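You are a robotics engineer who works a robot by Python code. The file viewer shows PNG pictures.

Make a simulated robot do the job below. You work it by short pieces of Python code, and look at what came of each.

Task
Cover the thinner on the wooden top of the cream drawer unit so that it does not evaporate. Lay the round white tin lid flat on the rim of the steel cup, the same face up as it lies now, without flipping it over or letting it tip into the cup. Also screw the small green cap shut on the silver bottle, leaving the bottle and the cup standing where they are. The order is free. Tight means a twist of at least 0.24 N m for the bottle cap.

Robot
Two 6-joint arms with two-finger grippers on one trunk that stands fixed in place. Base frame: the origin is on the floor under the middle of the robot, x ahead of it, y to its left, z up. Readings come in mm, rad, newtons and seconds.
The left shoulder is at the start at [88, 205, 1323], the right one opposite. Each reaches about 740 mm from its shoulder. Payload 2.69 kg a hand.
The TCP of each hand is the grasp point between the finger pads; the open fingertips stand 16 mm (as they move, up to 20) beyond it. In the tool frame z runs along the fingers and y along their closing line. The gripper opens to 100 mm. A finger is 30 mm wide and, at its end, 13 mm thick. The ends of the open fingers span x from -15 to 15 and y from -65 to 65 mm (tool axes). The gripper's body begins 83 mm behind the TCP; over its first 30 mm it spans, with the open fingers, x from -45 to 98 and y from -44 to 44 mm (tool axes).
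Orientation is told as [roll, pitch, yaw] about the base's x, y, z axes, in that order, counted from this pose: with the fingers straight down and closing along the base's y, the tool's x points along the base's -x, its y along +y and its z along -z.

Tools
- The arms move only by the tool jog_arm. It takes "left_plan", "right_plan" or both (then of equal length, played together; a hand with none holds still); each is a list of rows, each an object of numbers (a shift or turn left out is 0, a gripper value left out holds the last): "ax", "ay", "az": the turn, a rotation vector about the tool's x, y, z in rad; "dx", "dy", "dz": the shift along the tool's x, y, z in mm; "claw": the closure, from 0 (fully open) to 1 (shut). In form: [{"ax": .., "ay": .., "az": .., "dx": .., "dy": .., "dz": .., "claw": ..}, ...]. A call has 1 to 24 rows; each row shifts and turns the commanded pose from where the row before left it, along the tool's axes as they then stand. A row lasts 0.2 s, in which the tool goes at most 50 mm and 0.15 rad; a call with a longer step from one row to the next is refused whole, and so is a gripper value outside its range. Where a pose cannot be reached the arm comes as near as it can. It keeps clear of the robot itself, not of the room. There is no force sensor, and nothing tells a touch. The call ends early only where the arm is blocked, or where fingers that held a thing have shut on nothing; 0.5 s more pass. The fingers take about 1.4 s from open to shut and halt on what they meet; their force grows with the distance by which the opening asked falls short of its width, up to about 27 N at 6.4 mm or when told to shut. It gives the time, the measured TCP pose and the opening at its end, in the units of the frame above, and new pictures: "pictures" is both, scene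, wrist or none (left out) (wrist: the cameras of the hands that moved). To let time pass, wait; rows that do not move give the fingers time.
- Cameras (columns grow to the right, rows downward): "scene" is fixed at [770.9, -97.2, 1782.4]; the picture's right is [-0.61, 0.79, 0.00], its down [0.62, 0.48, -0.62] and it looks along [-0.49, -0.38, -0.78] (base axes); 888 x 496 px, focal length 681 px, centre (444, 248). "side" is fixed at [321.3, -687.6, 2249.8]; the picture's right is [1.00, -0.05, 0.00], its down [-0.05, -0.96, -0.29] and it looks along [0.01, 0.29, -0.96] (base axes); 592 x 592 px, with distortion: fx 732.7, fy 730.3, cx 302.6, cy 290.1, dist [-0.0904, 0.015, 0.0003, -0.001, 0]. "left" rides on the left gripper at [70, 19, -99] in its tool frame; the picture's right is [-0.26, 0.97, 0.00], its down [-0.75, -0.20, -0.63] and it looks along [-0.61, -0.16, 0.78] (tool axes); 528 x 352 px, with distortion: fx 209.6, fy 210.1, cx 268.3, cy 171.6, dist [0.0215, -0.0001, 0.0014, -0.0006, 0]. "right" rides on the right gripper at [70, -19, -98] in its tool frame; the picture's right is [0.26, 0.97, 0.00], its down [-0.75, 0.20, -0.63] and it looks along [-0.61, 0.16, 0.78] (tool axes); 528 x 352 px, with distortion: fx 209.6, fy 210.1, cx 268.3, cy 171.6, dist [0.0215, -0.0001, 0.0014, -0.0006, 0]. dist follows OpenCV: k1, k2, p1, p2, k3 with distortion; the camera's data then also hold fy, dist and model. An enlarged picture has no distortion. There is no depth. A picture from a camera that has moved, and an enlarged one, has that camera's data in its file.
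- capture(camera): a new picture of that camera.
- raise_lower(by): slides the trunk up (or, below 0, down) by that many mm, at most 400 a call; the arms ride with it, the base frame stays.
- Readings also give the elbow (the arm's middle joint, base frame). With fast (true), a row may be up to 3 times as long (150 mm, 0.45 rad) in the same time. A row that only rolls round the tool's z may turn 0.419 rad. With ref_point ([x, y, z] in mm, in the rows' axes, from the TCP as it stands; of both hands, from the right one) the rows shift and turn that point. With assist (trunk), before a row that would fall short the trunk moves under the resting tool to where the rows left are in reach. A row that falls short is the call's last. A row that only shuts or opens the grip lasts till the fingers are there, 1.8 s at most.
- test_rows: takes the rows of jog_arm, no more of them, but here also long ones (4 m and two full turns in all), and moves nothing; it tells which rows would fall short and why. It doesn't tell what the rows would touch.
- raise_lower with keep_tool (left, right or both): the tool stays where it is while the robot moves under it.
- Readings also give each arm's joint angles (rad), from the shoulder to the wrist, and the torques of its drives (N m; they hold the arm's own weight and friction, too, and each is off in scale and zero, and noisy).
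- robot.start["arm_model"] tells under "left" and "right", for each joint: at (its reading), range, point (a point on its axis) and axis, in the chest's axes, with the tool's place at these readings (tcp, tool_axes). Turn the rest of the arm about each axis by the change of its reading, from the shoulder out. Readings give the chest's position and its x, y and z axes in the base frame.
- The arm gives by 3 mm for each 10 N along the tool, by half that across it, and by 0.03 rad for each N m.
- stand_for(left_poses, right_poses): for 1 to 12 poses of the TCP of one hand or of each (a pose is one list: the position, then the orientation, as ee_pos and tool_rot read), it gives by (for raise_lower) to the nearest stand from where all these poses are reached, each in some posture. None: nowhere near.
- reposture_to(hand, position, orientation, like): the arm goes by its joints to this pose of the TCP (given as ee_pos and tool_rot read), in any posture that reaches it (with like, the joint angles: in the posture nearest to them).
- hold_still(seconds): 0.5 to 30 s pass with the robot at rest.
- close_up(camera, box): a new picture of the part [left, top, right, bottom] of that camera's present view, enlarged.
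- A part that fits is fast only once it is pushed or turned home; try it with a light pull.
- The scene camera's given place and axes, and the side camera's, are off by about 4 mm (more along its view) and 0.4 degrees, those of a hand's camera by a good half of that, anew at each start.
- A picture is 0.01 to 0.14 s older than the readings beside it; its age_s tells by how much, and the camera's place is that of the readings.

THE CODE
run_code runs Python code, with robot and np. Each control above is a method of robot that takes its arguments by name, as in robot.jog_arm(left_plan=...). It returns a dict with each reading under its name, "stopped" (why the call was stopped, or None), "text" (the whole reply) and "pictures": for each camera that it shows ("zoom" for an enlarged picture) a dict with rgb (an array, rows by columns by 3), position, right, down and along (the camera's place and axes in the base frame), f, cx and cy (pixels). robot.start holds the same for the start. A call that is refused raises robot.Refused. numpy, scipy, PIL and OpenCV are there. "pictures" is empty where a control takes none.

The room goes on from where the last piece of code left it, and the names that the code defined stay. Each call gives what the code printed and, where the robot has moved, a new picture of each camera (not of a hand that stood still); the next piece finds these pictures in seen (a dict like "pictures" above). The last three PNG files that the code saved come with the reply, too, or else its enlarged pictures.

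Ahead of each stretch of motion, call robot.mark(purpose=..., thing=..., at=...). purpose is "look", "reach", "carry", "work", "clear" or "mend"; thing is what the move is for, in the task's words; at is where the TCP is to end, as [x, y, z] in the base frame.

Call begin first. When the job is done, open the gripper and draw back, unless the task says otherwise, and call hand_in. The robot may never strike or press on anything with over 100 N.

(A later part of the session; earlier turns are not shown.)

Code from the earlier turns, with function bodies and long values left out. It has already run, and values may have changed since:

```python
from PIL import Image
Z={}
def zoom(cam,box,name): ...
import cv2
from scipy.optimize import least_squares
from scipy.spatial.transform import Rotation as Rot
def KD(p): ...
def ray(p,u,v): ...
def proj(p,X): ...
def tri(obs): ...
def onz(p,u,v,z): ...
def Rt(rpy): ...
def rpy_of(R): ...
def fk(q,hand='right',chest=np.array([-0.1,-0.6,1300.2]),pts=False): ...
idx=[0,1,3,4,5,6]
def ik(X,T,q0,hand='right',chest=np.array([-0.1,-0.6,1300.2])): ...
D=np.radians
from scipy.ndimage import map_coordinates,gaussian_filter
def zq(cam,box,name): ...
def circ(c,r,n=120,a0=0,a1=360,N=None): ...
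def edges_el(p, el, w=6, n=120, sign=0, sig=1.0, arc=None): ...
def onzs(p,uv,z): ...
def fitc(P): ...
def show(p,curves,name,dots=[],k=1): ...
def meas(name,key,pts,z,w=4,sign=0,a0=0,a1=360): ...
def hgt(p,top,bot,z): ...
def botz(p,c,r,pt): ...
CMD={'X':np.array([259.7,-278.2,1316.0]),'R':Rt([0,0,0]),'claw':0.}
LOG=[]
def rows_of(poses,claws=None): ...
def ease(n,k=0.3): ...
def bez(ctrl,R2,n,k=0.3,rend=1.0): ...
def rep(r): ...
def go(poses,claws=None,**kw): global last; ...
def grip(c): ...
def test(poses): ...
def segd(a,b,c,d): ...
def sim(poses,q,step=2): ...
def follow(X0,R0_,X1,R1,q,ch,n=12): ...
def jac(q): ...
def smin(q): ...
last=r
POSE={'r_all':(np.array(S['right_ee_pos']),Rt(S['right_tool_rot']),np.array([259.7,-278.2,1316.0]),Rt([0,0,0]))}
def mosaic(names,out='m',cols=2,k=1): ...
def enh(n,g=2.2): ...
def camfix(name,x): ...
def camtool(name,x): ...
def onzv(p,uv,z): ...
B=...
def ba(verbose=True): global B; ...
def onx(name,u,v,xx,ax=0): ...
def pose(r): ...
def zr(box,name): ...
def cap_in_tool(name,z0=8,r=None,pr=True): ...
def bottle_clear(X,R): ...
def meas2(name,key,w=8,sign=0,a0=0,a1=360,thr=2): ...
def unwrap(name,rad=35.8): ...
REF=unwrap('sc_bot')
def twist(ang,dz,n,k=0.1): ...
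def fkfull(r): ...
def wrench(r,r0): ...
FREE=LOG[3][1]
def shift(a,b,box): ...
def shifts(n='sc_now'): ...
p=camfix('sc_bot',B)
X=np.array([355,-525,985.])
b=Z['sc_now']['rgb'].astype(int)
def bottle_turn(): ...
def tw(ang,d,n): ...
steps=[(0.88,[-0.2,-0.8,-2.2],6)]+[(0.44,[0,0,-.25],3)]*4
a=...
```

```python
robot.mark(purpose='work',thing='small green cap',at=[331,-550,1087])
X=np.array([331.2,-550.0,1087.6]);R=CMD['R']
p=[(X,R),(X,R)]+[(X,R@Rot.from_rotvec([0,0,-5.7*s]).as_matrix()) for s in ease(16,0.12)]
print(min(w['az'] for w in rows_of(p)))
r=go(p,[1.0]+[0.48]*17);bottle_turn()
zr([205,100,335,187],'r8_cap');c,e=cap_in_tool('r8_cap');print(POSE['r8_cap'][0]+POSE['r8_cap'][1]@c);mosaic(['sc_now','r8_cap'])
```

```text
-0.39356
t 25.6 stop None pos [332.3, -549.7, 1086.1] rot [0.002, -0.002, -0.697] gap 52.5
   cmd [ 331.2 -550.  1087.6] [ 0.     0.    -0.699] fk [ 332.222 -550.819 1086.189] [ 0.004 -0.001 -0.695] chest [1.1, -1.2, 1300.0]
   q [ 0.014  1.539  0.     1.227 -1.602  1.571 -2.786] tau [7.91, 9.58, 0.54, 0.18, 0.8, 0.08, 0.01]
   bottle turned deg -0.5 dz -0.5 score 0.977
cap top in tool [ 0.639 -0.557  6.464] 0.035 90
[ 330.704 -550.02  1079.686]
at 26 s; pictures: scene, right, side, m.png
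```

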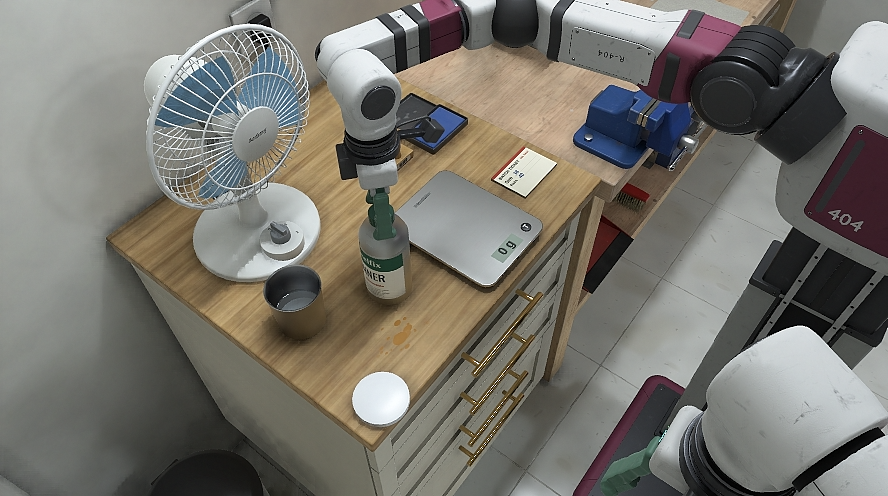

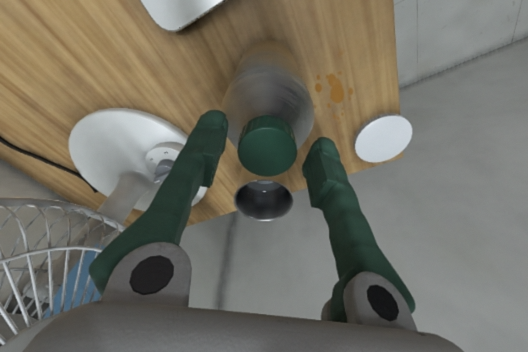

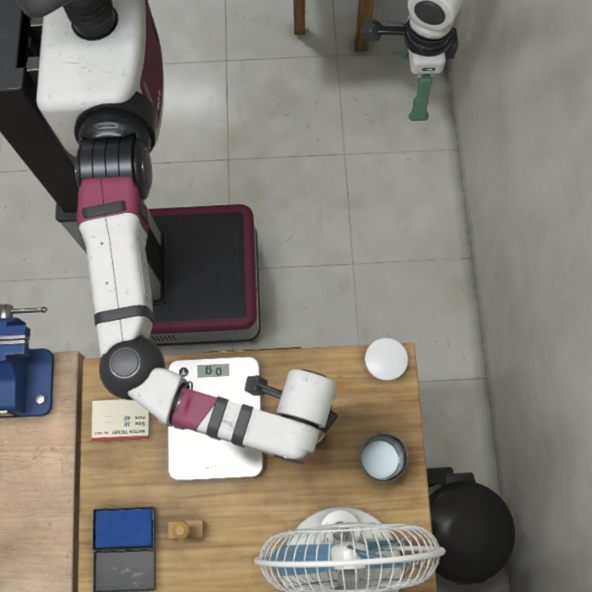

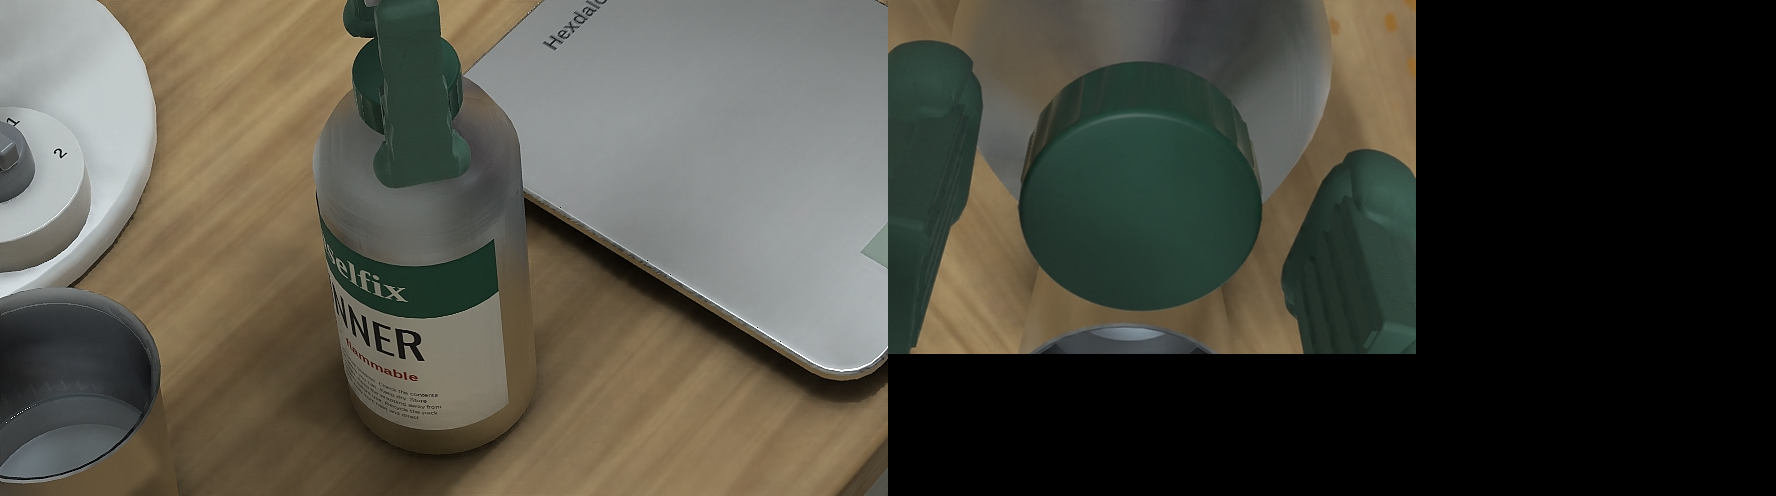

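```python
zr([220,170,308,229],'r8_cup');zr([340,110,428,169],'r8_lid')
X,R=CMD['X'],CMD['R'];X2=np.array([331.4,-550.8,1079.6])
p=[(X,R),((X+X2)/2,R),(X2,R)]+[(X2+[0,0,-.08*i],R@Rot.from_rotvec([0,0,.11*i]).as_matrix()) for i in(1,2,3)]
r=go(p,[1.]*6);bt=bottle_turn()
for i in range(9):
    if r['stopped'] or abs(bt)>2.5 or r['right_joint torques'][6]>0.15: break
    r=go(tw(.33,[0,0,-.21],3));bt=bottle_turn()
zr([205,100,335,187],'r9_cap');cap_in_tool('r9_cap');mosaic(['sc_now','r9_cap'])
```

```text
t 28.0 stop None pos [330.2, -547.7, 1085.7] rot [0.005, -0.002, -1.015] gap 35.9
   cmd [ 331.4  -550.8  1079.36] [ 0.     0.    -1.029] fk [ 330.465 -547.286 1083.963] [ 0.005  0.002 -1.016] chest [-0.6, 3.2, 1300.0]
   q [ 0.016  1.532  0.     1.22  -1.607  1.571 -2.471] tau [3.16, 5.59, 0.52, -0.52, -0.09, -0.32, 0.17]
   bottle turned deg -6.25 dz 0.0 score 0.902
cap top in tool [0.581 0.048 6.521] 0.027 79
at 28 s; pictures: scene, right, left, side, m.png
```

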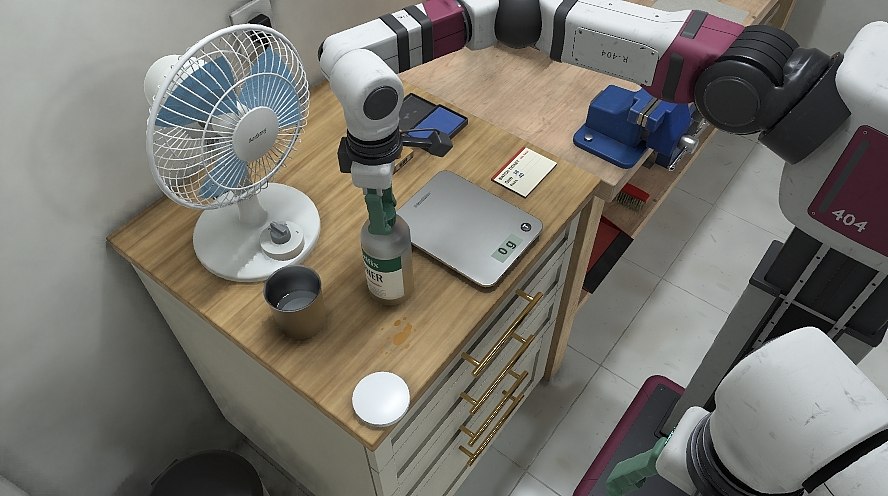

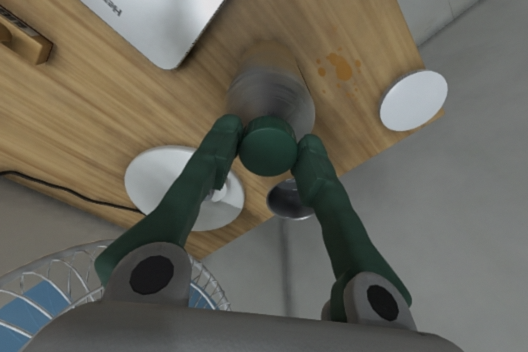

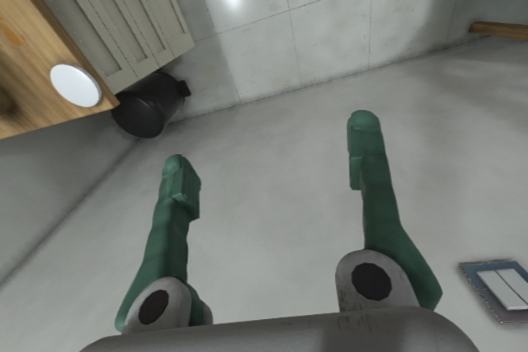

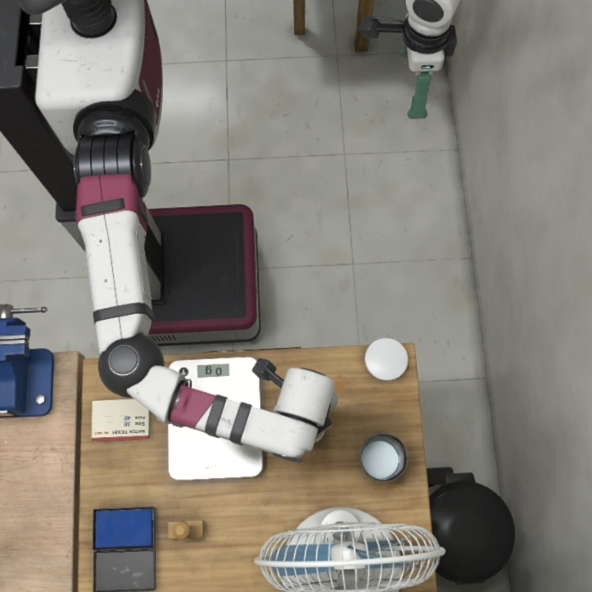

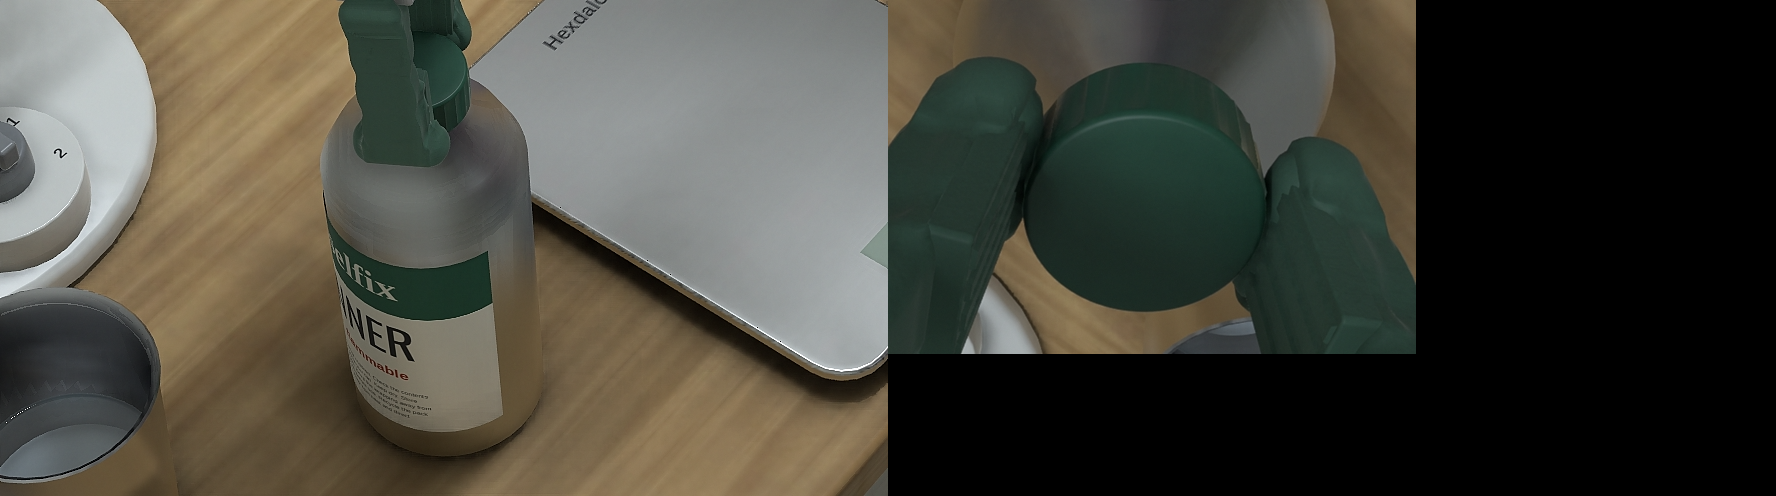

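```python
AA,ZZ=np.meshgrid(D(np.arange(5,100,.5)),np.arange(1008,915,-.7));AA=AA.ravel();ZZ=ZZ.ravel()
def samp(name,x,sig,rad=35.8):
    p=camfix(name,B);g=gaussian_filter(p['rgb'].astype(float)[...,0],sig)
    def f(x):
        h=(ZZ-901)/176
        P=np.c_[B['mouth'][0]+x[0]+x[3]*h+rad*np.cos(AA+D(x[2])),B['mouth'][1]+x[1]+x[4]*h+rad*np.sin(AA+D(x[2])),ZZ-rad*(x[3]*np.cos(AA+D(x[2]))+x[4]*np.sin(AA+D(x[2])))/176]
        uv=proj(p,P)-.5;v=map_coordinates(g,[uv[:,1],uv[:,0]],order=1);return (v-v.mean())/v.std()
    return f
BP=np.array([0,2,-9,0,0.])
def bottle_pose(new=True):
    global BP
    if new: zq('scene',[330,195,450,315],'sc_now')
    ref=samp('sc_bot',0,3)(np.zeros(5));f=samp('sc_now',0,3)
    x=min((BP*[1,1,1,0,0]+[0,0,a,0,0] for a in range(-25,8,2)),key=lambda x:np.sum((f(x)-ref)**2))
    for sig in(3,1):
        ref=samp('sc_bot',0,sig)(np.zeros(5));f=samp('sc_now',0,sig)
        s=least_squares(lambda x:f(x)-ref,x,loss='soft_l1',f_scale=.1,diff_step=None);x=s.x
    BP=x;print('   bottle foot dx,dy',x[:2].round(1),'turn',x[2].round(1),'lean at top mm',x[3:].round(1),'res',s.fun.std().round(2));return x
bottle_pose(False)
for i in(-3,-1): print(wrench(LOG[i][1],LOG[-2][1]))
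print(jac(np.array(last['right_joint angles'])))
```

```text
bottle foot dx,dy [-1.4  2.3] turn -10.7 lean at top mm [0.5 0.4] res 0.19
[-15.844   6.718 -10.757  -1.468  -3.772  -0.068]
[-14.993   1.52  -12.747  -0.592  -3.4    -0.178]
[[ 0.326 -0.004  0.059  0.069 -0.193  0.   ]
 [ 0.077 -0.22   0.229  0.193  0.069  0.   ]
 [ 0.25   0.34   0.01   0.058 -0.     0.   ]
 [ 0.    -1.    -0.015  0.941  0.339  0.003]
 [-0.955 -0.005 -0.039 -0.339  0.941  0.005]
 [ 0.296 -0.015  0.999  0.001  0.005 -1.   ]]
at 28 s; pictures: none, as the robot has not moved
```

```python
X,R=CMD['X'],CMD['R'];X2=np.array([330.8,-550.8,1074.0])
p=[((X+X2)/2,R),(X2,R)]+[(X2,R@Rot.from_rotvec([0,0,.06*i]).as_matrix()) for i in(1,2)]
r=go(p);bottle_pose()
zr([205,100,335,187],'r10_cap');cap_in_tool('r10_cap');mosaic(['sc_now','r10_cap'])
```

```text
t 29.1 stop None pos [330.0, -547.8, 1086.1] rot [0.006, -0.01, -1.132] gap 35.9
   cmd [ 330.8 -550.8 1074. ] [ 0.     0.    -1.149] fk [ 329.442 -545.249 1082.578] [ 0.005 -0.006 -1.133] chest [-2.8, 5.7, 1299.3]
   q [ 0.016  1.531  0.     1.225 -1.614  1.564 -2.349] tau [-1.04, 3.01, 0.45, 0.35, -0.19, 0.06, 0.27]
   bottle foot dx,dy [-1.8  2.6] turn -11.7 lean at top mm [0.4 0.5] res 0.19
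cap top in tool [0.462 0.061 6.614] 0.032 80
at 29 s; pictures: scene, right, side, m.png
```

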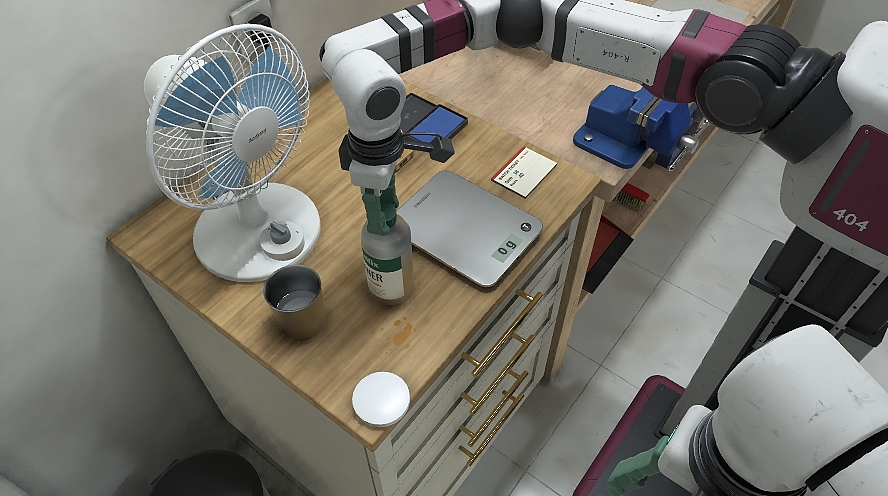

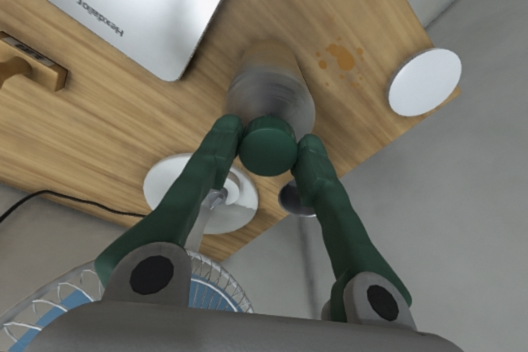

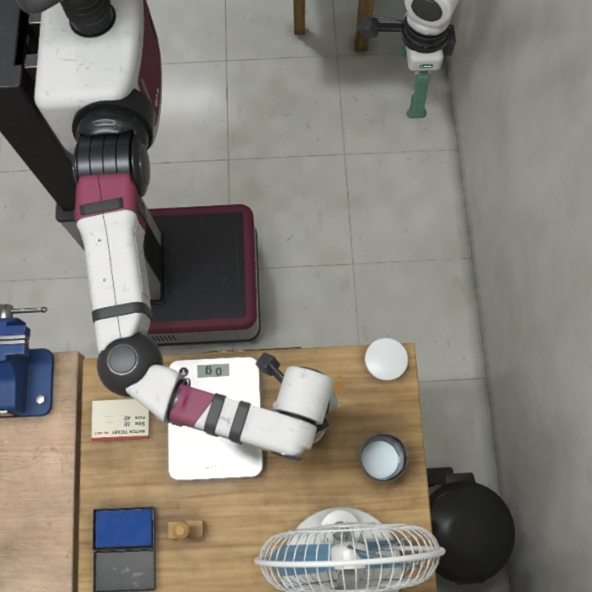

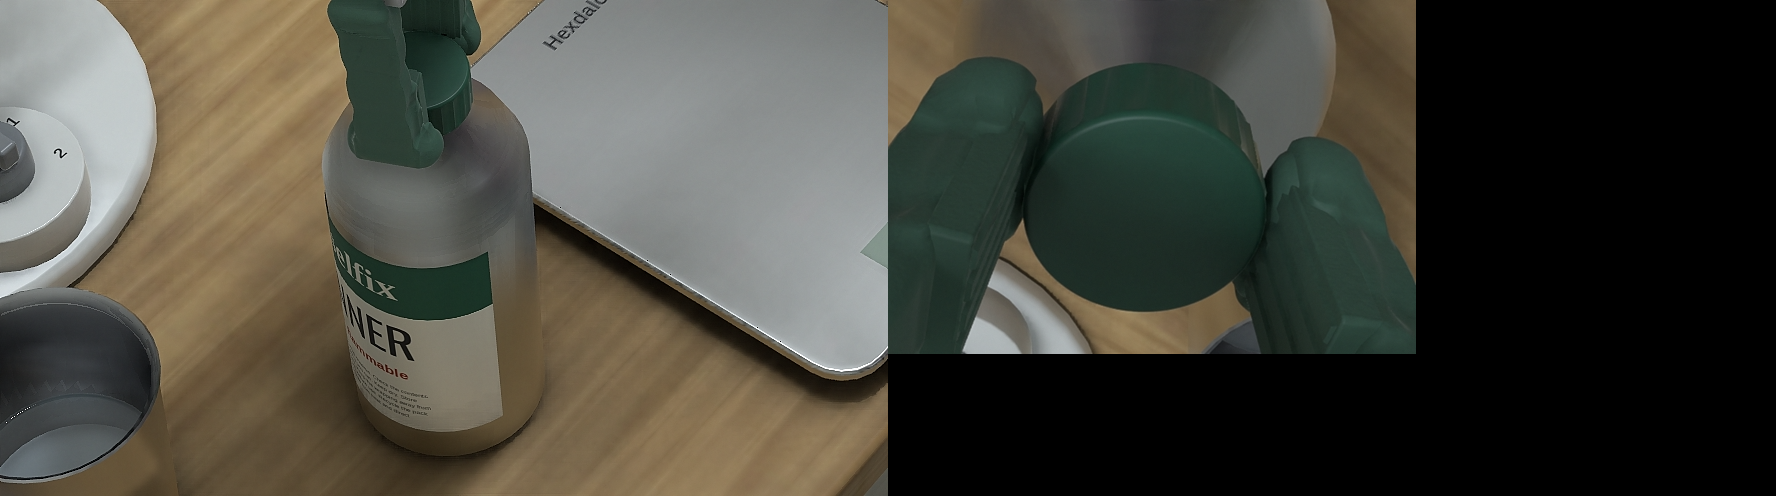

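```python
X,R=CMD['X'],CMD['R'];X2=X+[-.2,0,-2.2]
p=[(X2,R)]+[(X2,R@Rot.from_rotvec([0,0,.065*i]).as_matrix()) for i in(1,2)]
r=go(p);bottle_pose()
zr([205,100,335,187],'r11_cap');cap_in_tool('r11_cap');mosaic([enh('r9_cap',3),enh('r10_cap',3),enh('r11_cap',3)],cols=3);mosaic(['sc_now'],'n',1)
```

```text
t 30.0 stop None pos [329.7, -547.5, 1084.6] rot [-0.001, -0.005, -1.266] gap 35.7
   cmd [ 330.6 -550.8 1071.8] [ 0.     0.    -1.279] fk [ 329.344 -544.784 1081.397] [ 0.001 -0.002 -1.265] chest [-2.5, 5.8, 1299.3]
   q [ 0.023  1.524  0.     1.222 -1.623  1.574 -2.218] tau [-2.84, 2.26, 0.61, 0.13, -0.54, -0.01, 0.34]
   bottle foot dx,dy [-2.1  2.9] turn -12.7 lean at top mm [0.4 0.4] res 0.19
cap top in tool [0.573 0.035 5.35 ] 0.037 78
at 30 s; pictures: scene, right, side, m.png, n.png
```

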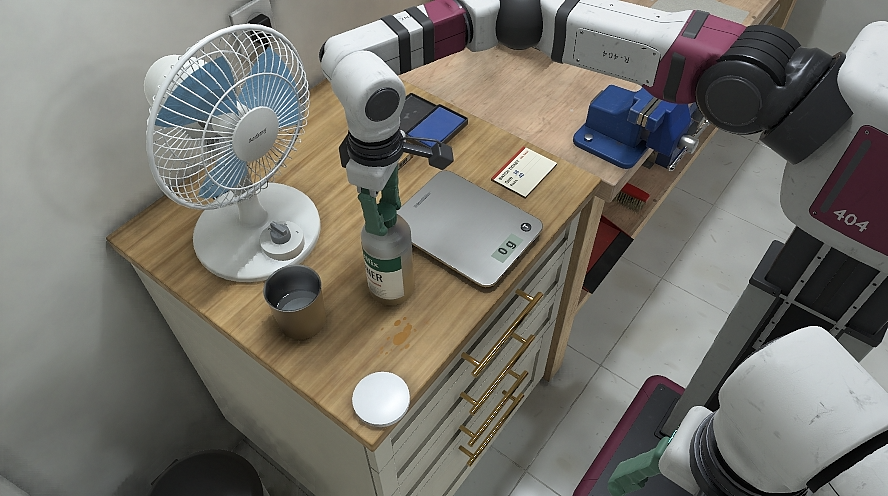

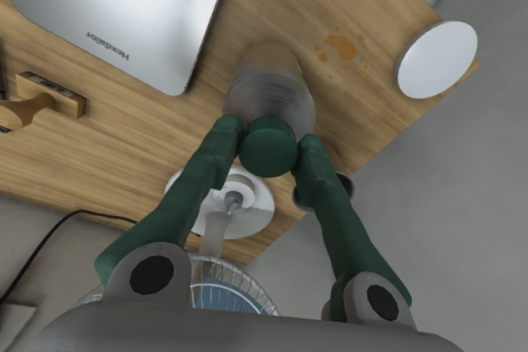

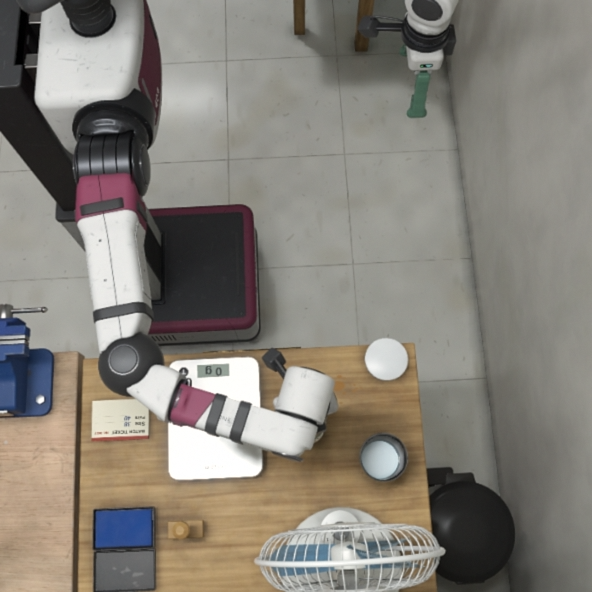

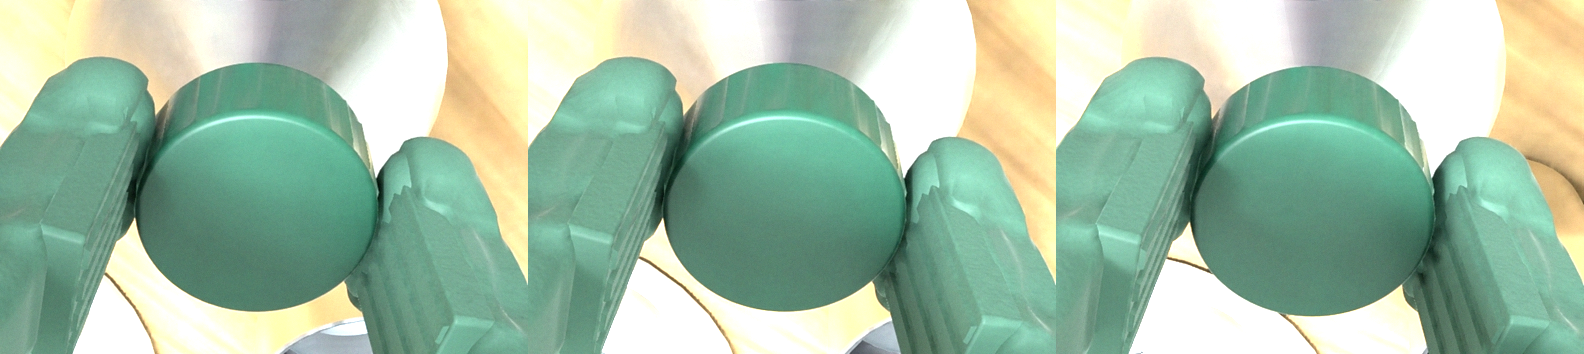

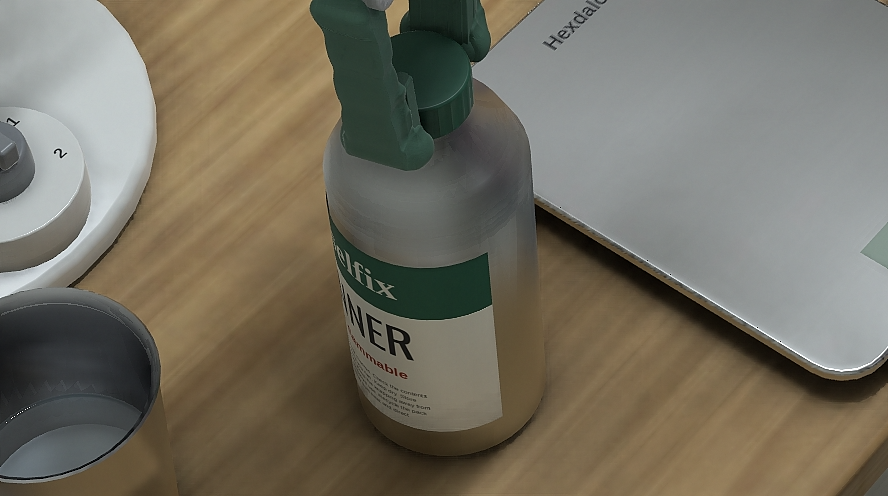

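```python
r=go(tw(.085,[0,0,.6],2));bottle_pose()
zr([205,100,335,187],'r12_cap');cap_in_tool('r12_cap');mosaic([enh('r11_cap',3),enh('r12_cap',3)],cols=2)
```

```text
t 30.6 stop None pos [330.0, -546.0, 1083.0] rot [0.005, -0.004, -1.343] gap 35.3
   cmd [ 330.6 -550.8 1072.4] [ 0.     0.    -1.364] fk [ 328.027 -544.746 1080.081] [-0.     0.    -1.344] chest [-2.7, 5.7, 1299.3]
   q [ 0.017  1.524  0.     1.223 -1.62   1.571 -2.14 ] tau [-1.33, 3.52, 0.53, -0.11, -0.12, -0.17, 0.33]
   bottle foot dx,dy [-2.2  3.3] turn -14.7 lean at top mm [0.5 0.5] res 0.19
cap top in tool [0.437 0.062 4.682] 0.045 79
at 31 s; pictures: scene, right, side, m.png
```

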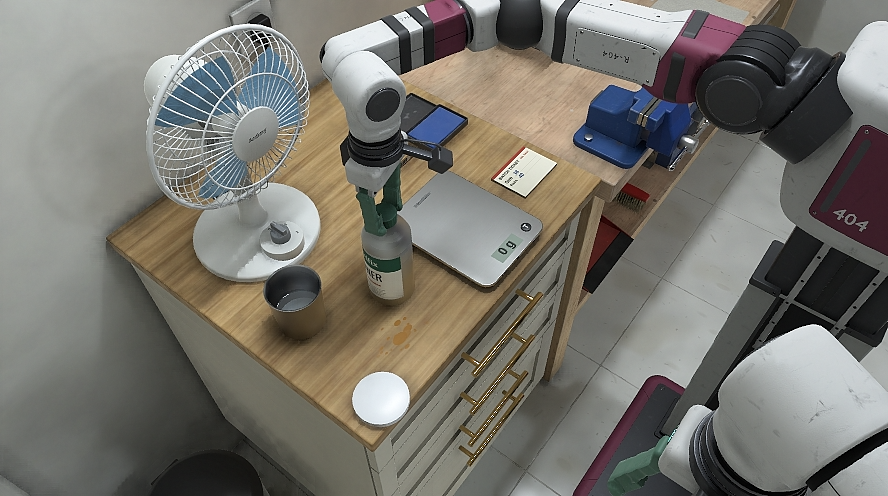

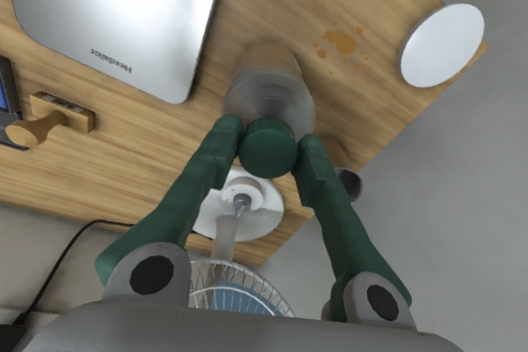

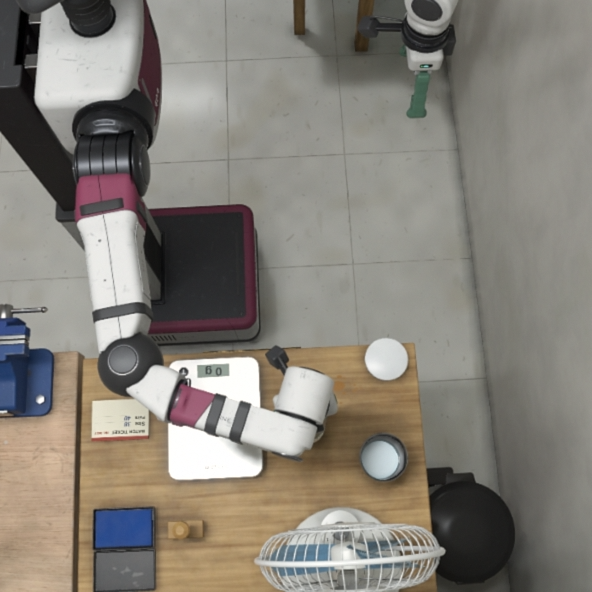

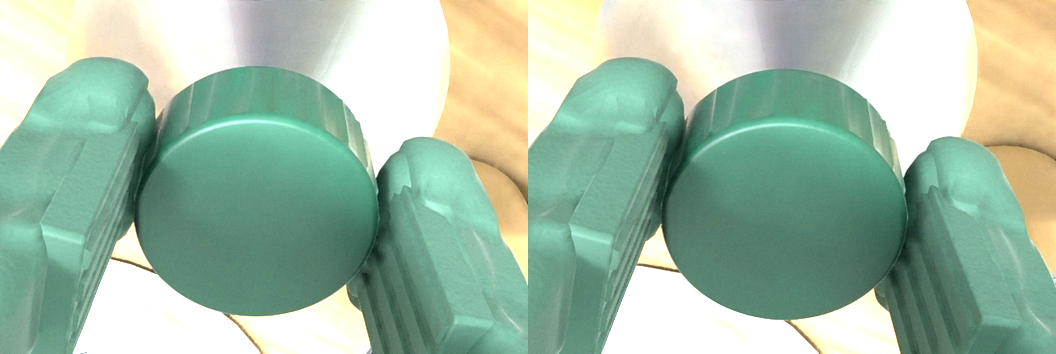

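```python
b=meas2('r8_lid','lid',sign=-1)
c=meas2('r8_cup','cup',sign=[2,0,-1.],w=4)
mosaic([b,c],k=1.5);ba(False)
print('wrist edge',onz(seen['side'],292,461,1280),'fan front',onz(seen['side'],340,523,1160),onz(seen['side'],340,523,1230))
qn=np.array([0.74,1.05,0,.45,-2.54,1.37,-2.42])
for yaw in(-60,-68,-75):
    for lean in(10,11,12,13):
        R=Rt([0,D(-lean),D(yaw)]);X=B['cup'][:3]+[0,0,4]-R@[0,0,19]
        q,e=ik(X,R,qn);q2,e2=ik(X+[0,0,25],R,qn);Xl=X+np.r_[B['lid'][:2]-B['cup'][:2],-85];q3,e3=ik(Xl,R,qn)
        P=fk(q,pts=True);w=P[2][4]+P[3][4]*((P[2][5]-P[2][4])@P[3][4])
        print(yaw,lean,X.round(0),q.round(2),round(e,1),q2[3].round(2),q3.round(2),round(e3,1),w.round(0))
```

```text
r8_lid lid [ 486.426 -432.936  910.037] 0.174 90
r8_cup cup [ 458.641 -615.919  985.933] 0.075 59
cost 26.691713407328365
hc [-0.595  0.734 -0.041  0.003  0.001 -0.001] +- [0.9 0.4 1.6]
sc [-1.339 -1.389  1.079 -0.004 -0.004 -0.002] +- [2.5 2.  2. ]
sd [-1.777 -2.085  2.443 -0.002  0.002  0.   ] +- [2.  1.9 2.5]
lc [-1.449 -0.339 -0.467  0.001  0.004 -0.004] +- [1.7 1.2 1.7]
cap [ 349.947 -440.292  914.659   17.781] +- [1.  0.5 1.8]
lid [ 486.749 -432.38   909.935   39.864] +- [1.2 0.6 1.8]
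mouth [ 331.132 -550.24  1076.505   12.921] +- [1.  0.4 1.7]
cup [ 458.903 -616.188  985.742   41.35 ] +- [1.1 0.6 1.7]
pad1 [  8.676  41.874 -19.782] +- [0.1 0.6 1.9]
pad2 [  8.665  28.933 -18.911] +- [0.1 0.4 1.9]
wrist edge [ 310.515 -627.915 1280.   ] fan front [ 373.685 -711.667 1160.   ] [ 370.32  -710.121 1230.   ]
-60 10 [ 457. -613. 1008.] [ 0.81  1.07  0.    0.27 -2.45  1.33 -2.91] 0.0 0.38 [ 0.5   0.74  0.    1.06 -2.6   1.55 -2.29] 0.0 [ 398. -622. 1213.]
-60 11 [ 457. -613. 1008.] [ 0.76  1.08  0.    0.36 -2.42  1.35 -2.86] 0.0 0.45 [ 0.49  0.74  0.    1.09 -2.61  1.55 -2.28] 0.0 [ 398. -620. 1213.]
-60 12 [ 457. -613. 1008.] [ 0.72  1.08  0.    0.43 -2.41  1.36 -2.83] 0.0 0.5 [ 0.48  0.73  0.    1.11 -2.62  1.55 -2.26] 0.0 [ 397. -618. 1212.]
-60 13 [ 457. -612. 1008.] [ 0.68  1.08  0.    0.49 -2.39  1.36 -2.79] 0.0 0.56 [ 0.47  0.73  0.    1.14 -2.64  1.55 -2.25] 0.0 [ 397. -616. 1212.]
-68 10 [ 458. -613. 1008.] [ 0.86  1.06  0.    0.21 -2.5   1.32 -2.77] 0.0 0.35 [ 0.52  0.73  0.    1.05 -2.62  1.57 -2.15] 0.0 [ 403. -619. 1214.]
-68 11 [ 458. -613. 1008.] [ 0.79  1.07  0.    0.33 -2.47  1.35 -2.72] 0.0 0.42 [ 0.51  0.73  0.    1.07 -2.64  1.57 -2.14] 0.0 [ 403. -617. 1214.]
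-68 12 [ 457. -613. 1008.] [ 0.75  1.07  0.    0.4  -2.46  1.36 -2.69] 0.0 0.48 [ 0.5   0.72  0.    1.09 -2.66  1.57 -2.13] 0.0 [ 403. -615. 1214.]
-68 13 [ 457. -612. 1008.] [ 0.71  1.07  0.    0.47 -2.45  1.37 -2.66] 0.0 0.54 [ 0.49  0.72  0.    1.11 -2.67  1.57 -2.12] 0.0 [ 403. -612. 1214.]
-75 10 [ 458. -613. 1008.] [ 0.95  1.05  0.    0.07 -2.57  1.26 -2.69] 0.2 0.3 [ 0.53  0.72  0.    1.02 -2.64  1.58 -2.04] 0.0 [ 405. -615. 1215.]
-75 11 [ 458. -613. 1008.] [ 0.84  1.06  0.    0.27 -2.52  1.34 -2.62] 0.0 0.38 [ 0.53  0.72  0.    1.05 -2.66  1.58 -2.03] 0.0 [ 408. -615. 1215.]
-75 12 [ 458. -612. 1008.] [ 0.79  1.06  0.    0.36 -2.51  1.36 -2.57] 0.0 0.45 [ 0.52  0.71  0.    1.07 -2.68  1.59 -2.02] 0.0 [ 408. -613. 1215.]
-75 13 [ 458. -612. 1008.] [ 0.75  1.06  0.    0.42 -2.5   1.38 -2.54] 0.0 0.5 [ 0.51  0.71  0.    1.09 -2.7   1.59 -2.01] 0.0 [ 409. -610. 1215.]
at 31 s; pictures: m.png
```

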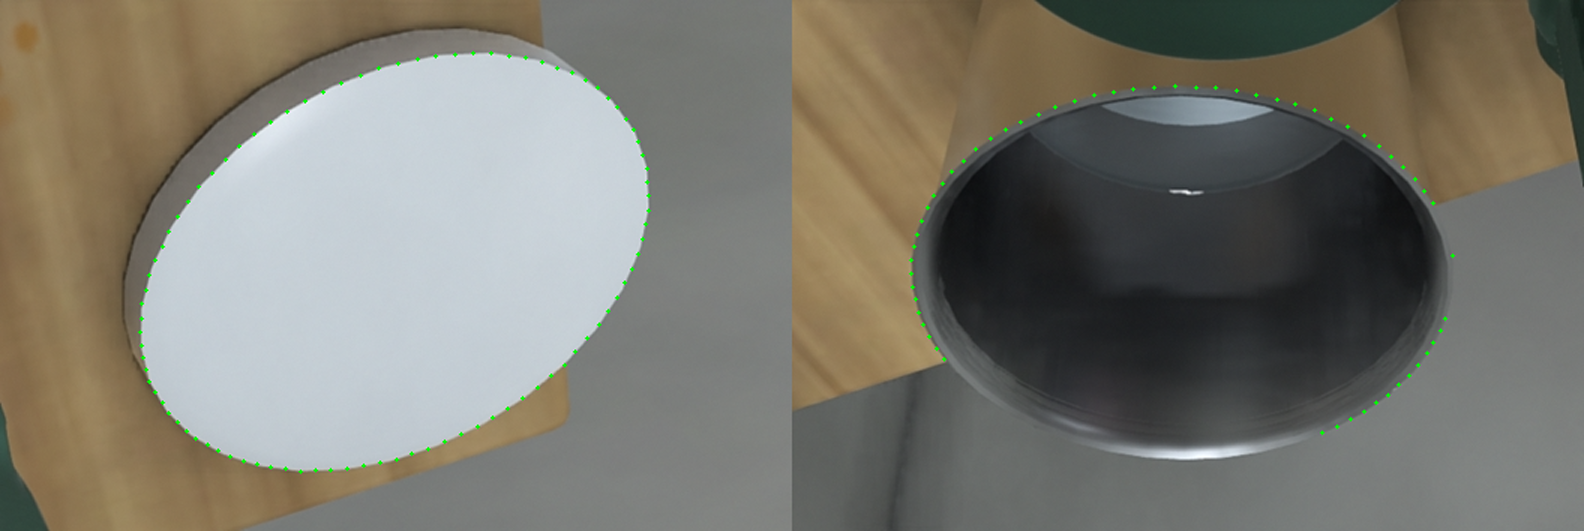

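```python
Rl=Rt([0,D(-12),D(-68)])
Xg=B['lid'][:3]-Rl@[0,0,13.3];print(Xg)
Xpre=Xg+[0,0,24]
rel=[(np.array([329.7,-548.6,1078.3]),Rt([0,0,-1.352])),(np.array([328.9,-546.8,1084.2]),Rt([0,0,-1.345]))];rel.append(rel[-1])
save=dict(CMD);CMD['X'],CMD['R']=rel[-1]
up=[(rel[-1][0]+[0,0,h],rel[-1][1]) for h in(10,28)]
CMD['X']=up[-1][0]
arc=bez([[332,-545,1160],[480,-432,1140],[Xpre[0],Xpre[1],1040],Xpre],Rl,13,k=.25,rend=.8)
CMD.update(save)
def bottle_clear(X,R,w=66):
    pts=[[x,y,z] for x in(-18,18) for y in(-w,-w+20,-30,30,w-20,w) for z in(20,0,-40)]+[[x,y,-80] for x in(-45,30) for y in(-48,0,48)]+[[x,y,-80] for x in(55,100) for y in(-42,0)]
    P=X+np.array(pts)@R.T;rr=np.linalg.norm(P[:,:2]-[329,-547],axis=1)
    return min(np.hypot(np.maximum(rr-37,0),np.maximum(P[:,2]-1050,0)).min(),np.hypot(np.maximum(rr-19,0),np.maximum(P[:,2]-1081,0)).min())
print([round(bottle_clear(*a)) for a in up+arc])
q=sim(arc,np.array(last['right_joint angles']),3)
print(robot.test_rows(right_plan=rows_of(rel+up+arc))['text'])
```

```text
[ 485.713 -429.816  922.944]
[16, 19, 23, 29, 34, 31, 28, 46, 54, 69, 80, 87, 89, 89, 89]
[ 331. -545. 1120.] [ 0.01  1.63  0.    1.26 -1.52  1.59 -2.11] 0.0 elb [  98. -500. 1318.] forearm-bottle 248 hand-bottle 43
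[ 389. -502. 1131.] [ 0.41  1.38  0.    1.32 -1.9   1.88 -2.  ] 0.0 elb [ 157. -488. 1268.] forearm-bottle 240 hand-bottle 91
[ 454. -453. 1086.] [ 0.59  1.06  0.    1.32 -2.29  1.95 -2.01] 0.0 elb [ 219. -447. 1210.] forearm-bottle 194 hand-bottle 154
[ 484. -431. 1000.] [ 0.55  0.84  0.    1.25 -2.55  1.78 -2.08] 0.0 elb [ 232. -410. 1159.] forearm-bottle 173 hand-bottle 191
[ 486. -430.  947.] [ 0.51  0.76  0.    1.15 -2.63  1.64 -2.12] 0.0 elb [ 229. -395. 1138.] forearm-bottle 167 hand-bottle 193
every row is in reach
at 31 s; pictures: scene, side
```

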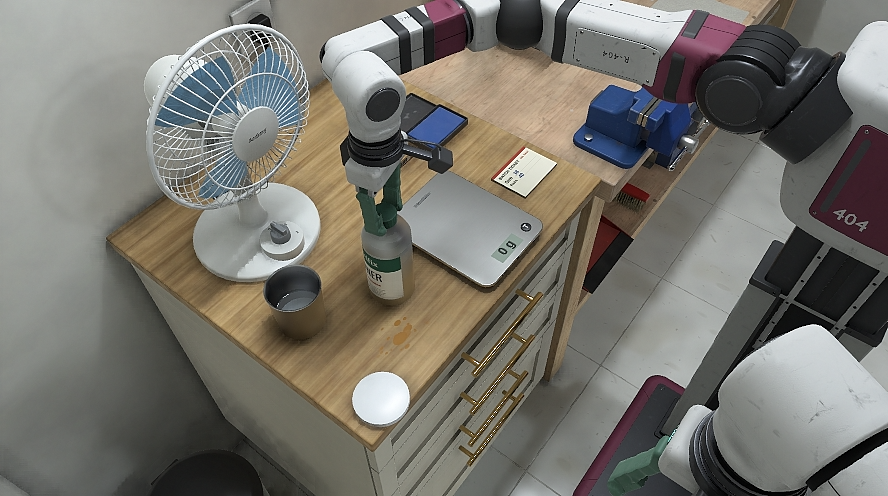

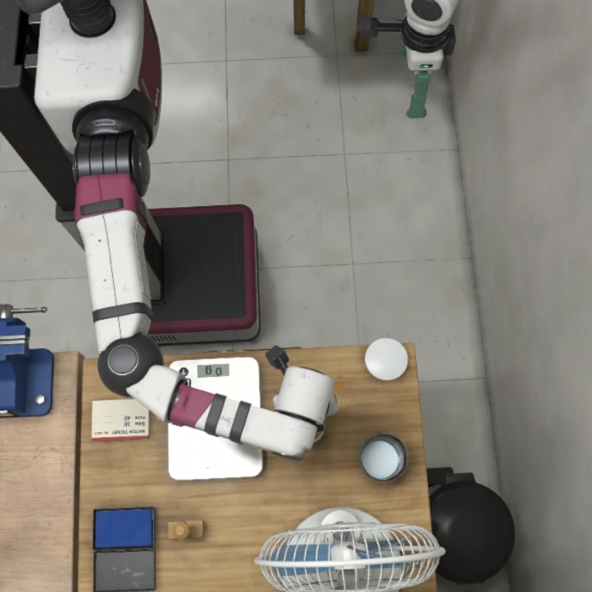

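```python
robot.mark(purpose='clear',thing='small green cap',at=[329,-547,1084])
r=go(rel,[1.,1.,0.45])
assert r['right_finger_gap']>46 and not r['stopped']
robot.mark(purpose='reach',thing='round white tin lid',at=Xg.round(0).tolist())
r=go(up+arc,[0.3,0.15]+[0.]*13)
bottle_pose()
zr([150,70,385,227],'r13_lid');a=meas2('r13_lid','lid',sign=-1);mosaic([a],cols=1,k=2);mosaic(['sc_now'],'n',1)
```

```text
t 31.9 stop None pos [326.9, -546.6, 1083.8] rot [0.004, -0.003, -1.343] gap 55.2
   cmd [ 328.9 -546.8 1084.2] [ 0.     0.    -1.345] fk [ 327.958 -547.423 1085.084] [ 0.003 -0.003 -1.341] chest [0.7, -0.9, 1300.4]
   q [-0.031  1.562  0.     1.26  -1.571  1.536 -2.121] tau [7.82, 9.31, 0.55, -0.21, 0.85, 0.05, -0.02]
t 35.3 stop None pos [485.3, -428.1, 946.1] rot [-0.003, -0.208, -1.184] gap 100.1
   cmd [ 485.713 -429.816  946.944] [ 0.    -0.209 -1.187] fk [ 484.76  -428.468  946.1  ] [-0.002 -0.207 -1.184] chest [0.7, -0.8, 1300.4]
   q [ 0.506  0.754  0.     1.155 -2.625  1.641 -2.114] tau [14.25, 6.49, 0.35, 5.68, 0.73, -0.04, 0.03]
   bottle foot dx,dy [-24.7  -6. ] turn 9.1 lean at top mm [121.3   6.9] res 0.88
r13_lid lid [ 486.703 -432.566  909.935] 0.12 80
at 35 s; pictures: scene, right, left, side, m.png, n.png
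```

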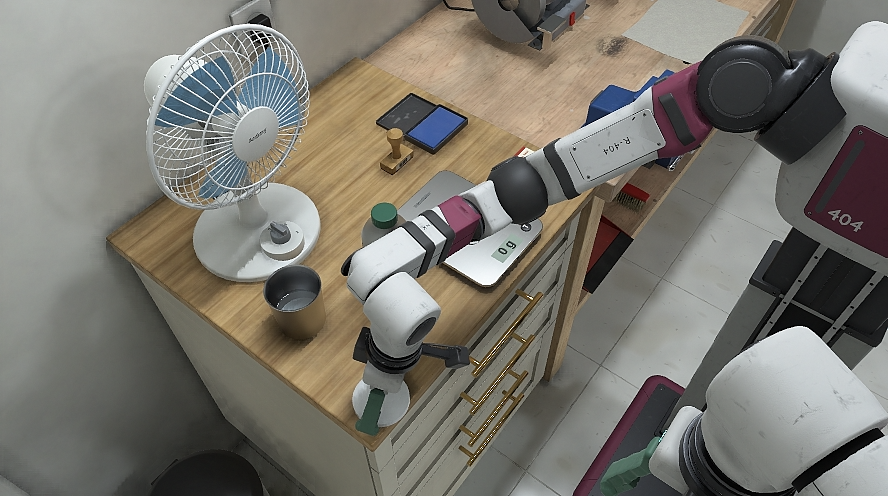

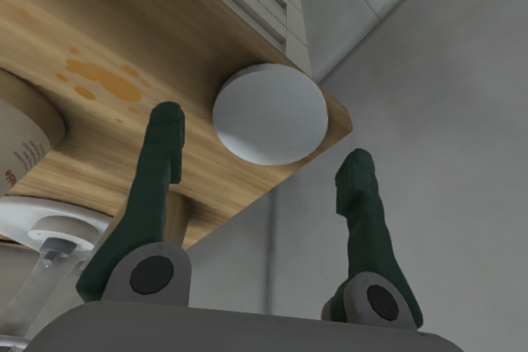

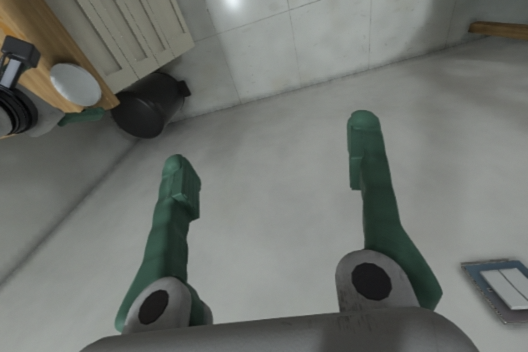

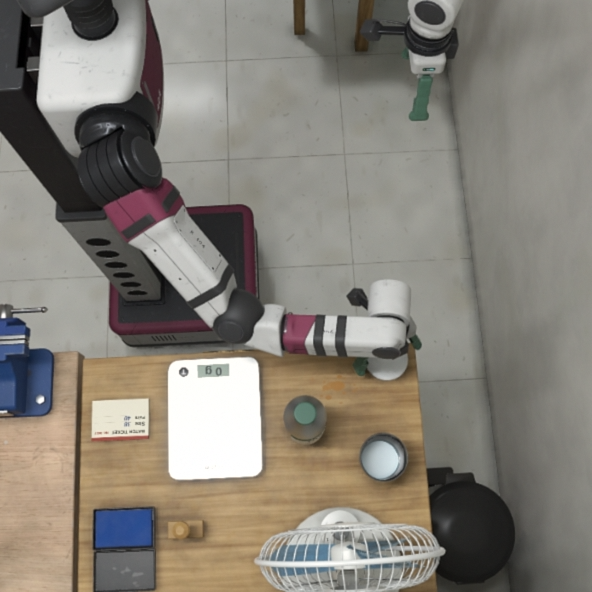

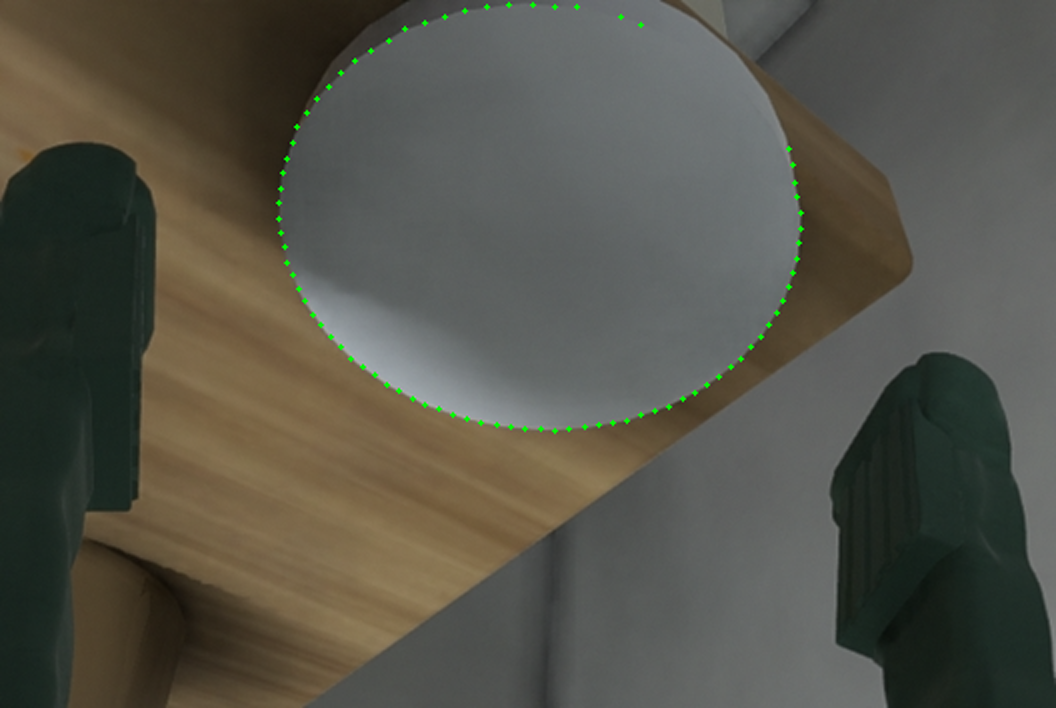

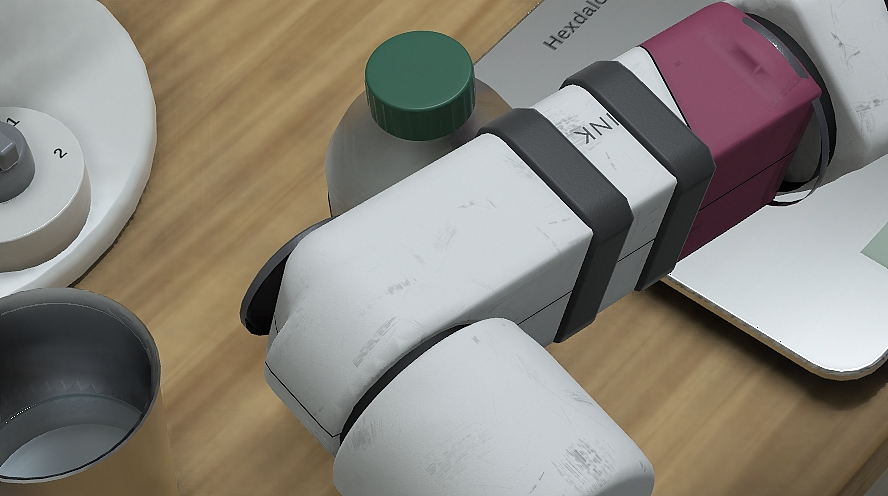

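```python
BP=np.array([-2.2,3.3,-14.7,0,0])
ba(False)
Xg=B['lid'][:3]-Rl@[0,0,13.3]
p=bez([Xg+[0.5,-1.2,0.5]],Rl,3)
r=go(p+[p[-1]],[0.03,0.06,0.06,0.235])
zr([160,80,380,227],'r14_lid');zoom('scene',[320,360,450,445],'sc_l14');zoom('left',[20,45,140,125],'l_l14');mosaic([enh('r14_lid',1.6)],cols=1,k=2)
```

```text
cost 27.4769523135042
hc [-0.503  0.752 -0.438  0.003  0.001 -0.001] +- [0.6 0.3 1.4]
sc [-1.287 -1.481  1.492 -0.004 -0.004 -0.002] +- [2.3 1.9 1.8]
sd [-1.844 -1.944  2.894 -0.003  0.002 -0.   ] +- [1.9 1.9 2.2]
lc [-1.462 -0.409 -0.384  0.001  0.004 -0.004] +- [1.6 1.2 1.7]
cap [ 349.888 -440.347  914.954   17.786] +- [0.6 0.4 1.5]
lid [ 486.706 -432.484  910.216   39.861] +- [0.6 0.5 1.4]
mouth [ 331.045 -550.278 1076.857   12.922] +- [0.6 0.3 1.4]
cup [ 458.806 -616.285  986.082   41.354] +- [0.6 0.4 1.4]
pad1 [  8.687  41.923 -20.083] +- [0.1 0.4 1.7]
pad2 [  8.676  28.966 -19.212] +- [0.1 0.3 1.7]
t 37.5 stop None pos [484.6, -431.0, 923.0] rot [-0.003, -0.206, -1.184] gap 79.7
   cmd [ 486.17  -431.12   923.725] [ 0.    -0.209 -1.187] fk [ 485.441 -430.004  922.842] [ 0.001 -0.205 -1.183] chest [0.5, -0.8, 1300.4]
   q [ 0.499  0.724  0.     1.084 -2.649  1.564 -2.138] tau [15.35, 5.99, 0.47, 5.34, 0.61, -0.13, -0.04]
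sc_l14 (496, 888, 3) {'position': array([ 770.9,  -97.2, 1782.4]), 'right': array([-0.611,  0.792,  0.   ]), 'down': array([ 0.62 ,  0.478, -0.622]), 'along': array([-0.492, -0.38 , -0.783]), 'f': 3976.0, 'cx': 788.3, 'cy': -653.6, 'age_s': 0.044}
l_l14 (354, 528, 3) {'position': array([ 460. ,  -31.4, 1342.5]), 'right': array([ 0.257,  0.966, -0.001]), 'down': array([ 0.75 , -0.199,  0.631]), 'along': array([ 0.61 , -0.163, -0.776]), 'f': 937.5, 'cx': 1085.4, 'cy': 557.8, 'age_s': 0.024}
at 38 s; pictures: scene, right, side, sc_l14.png, l_l14.png, m.png
```

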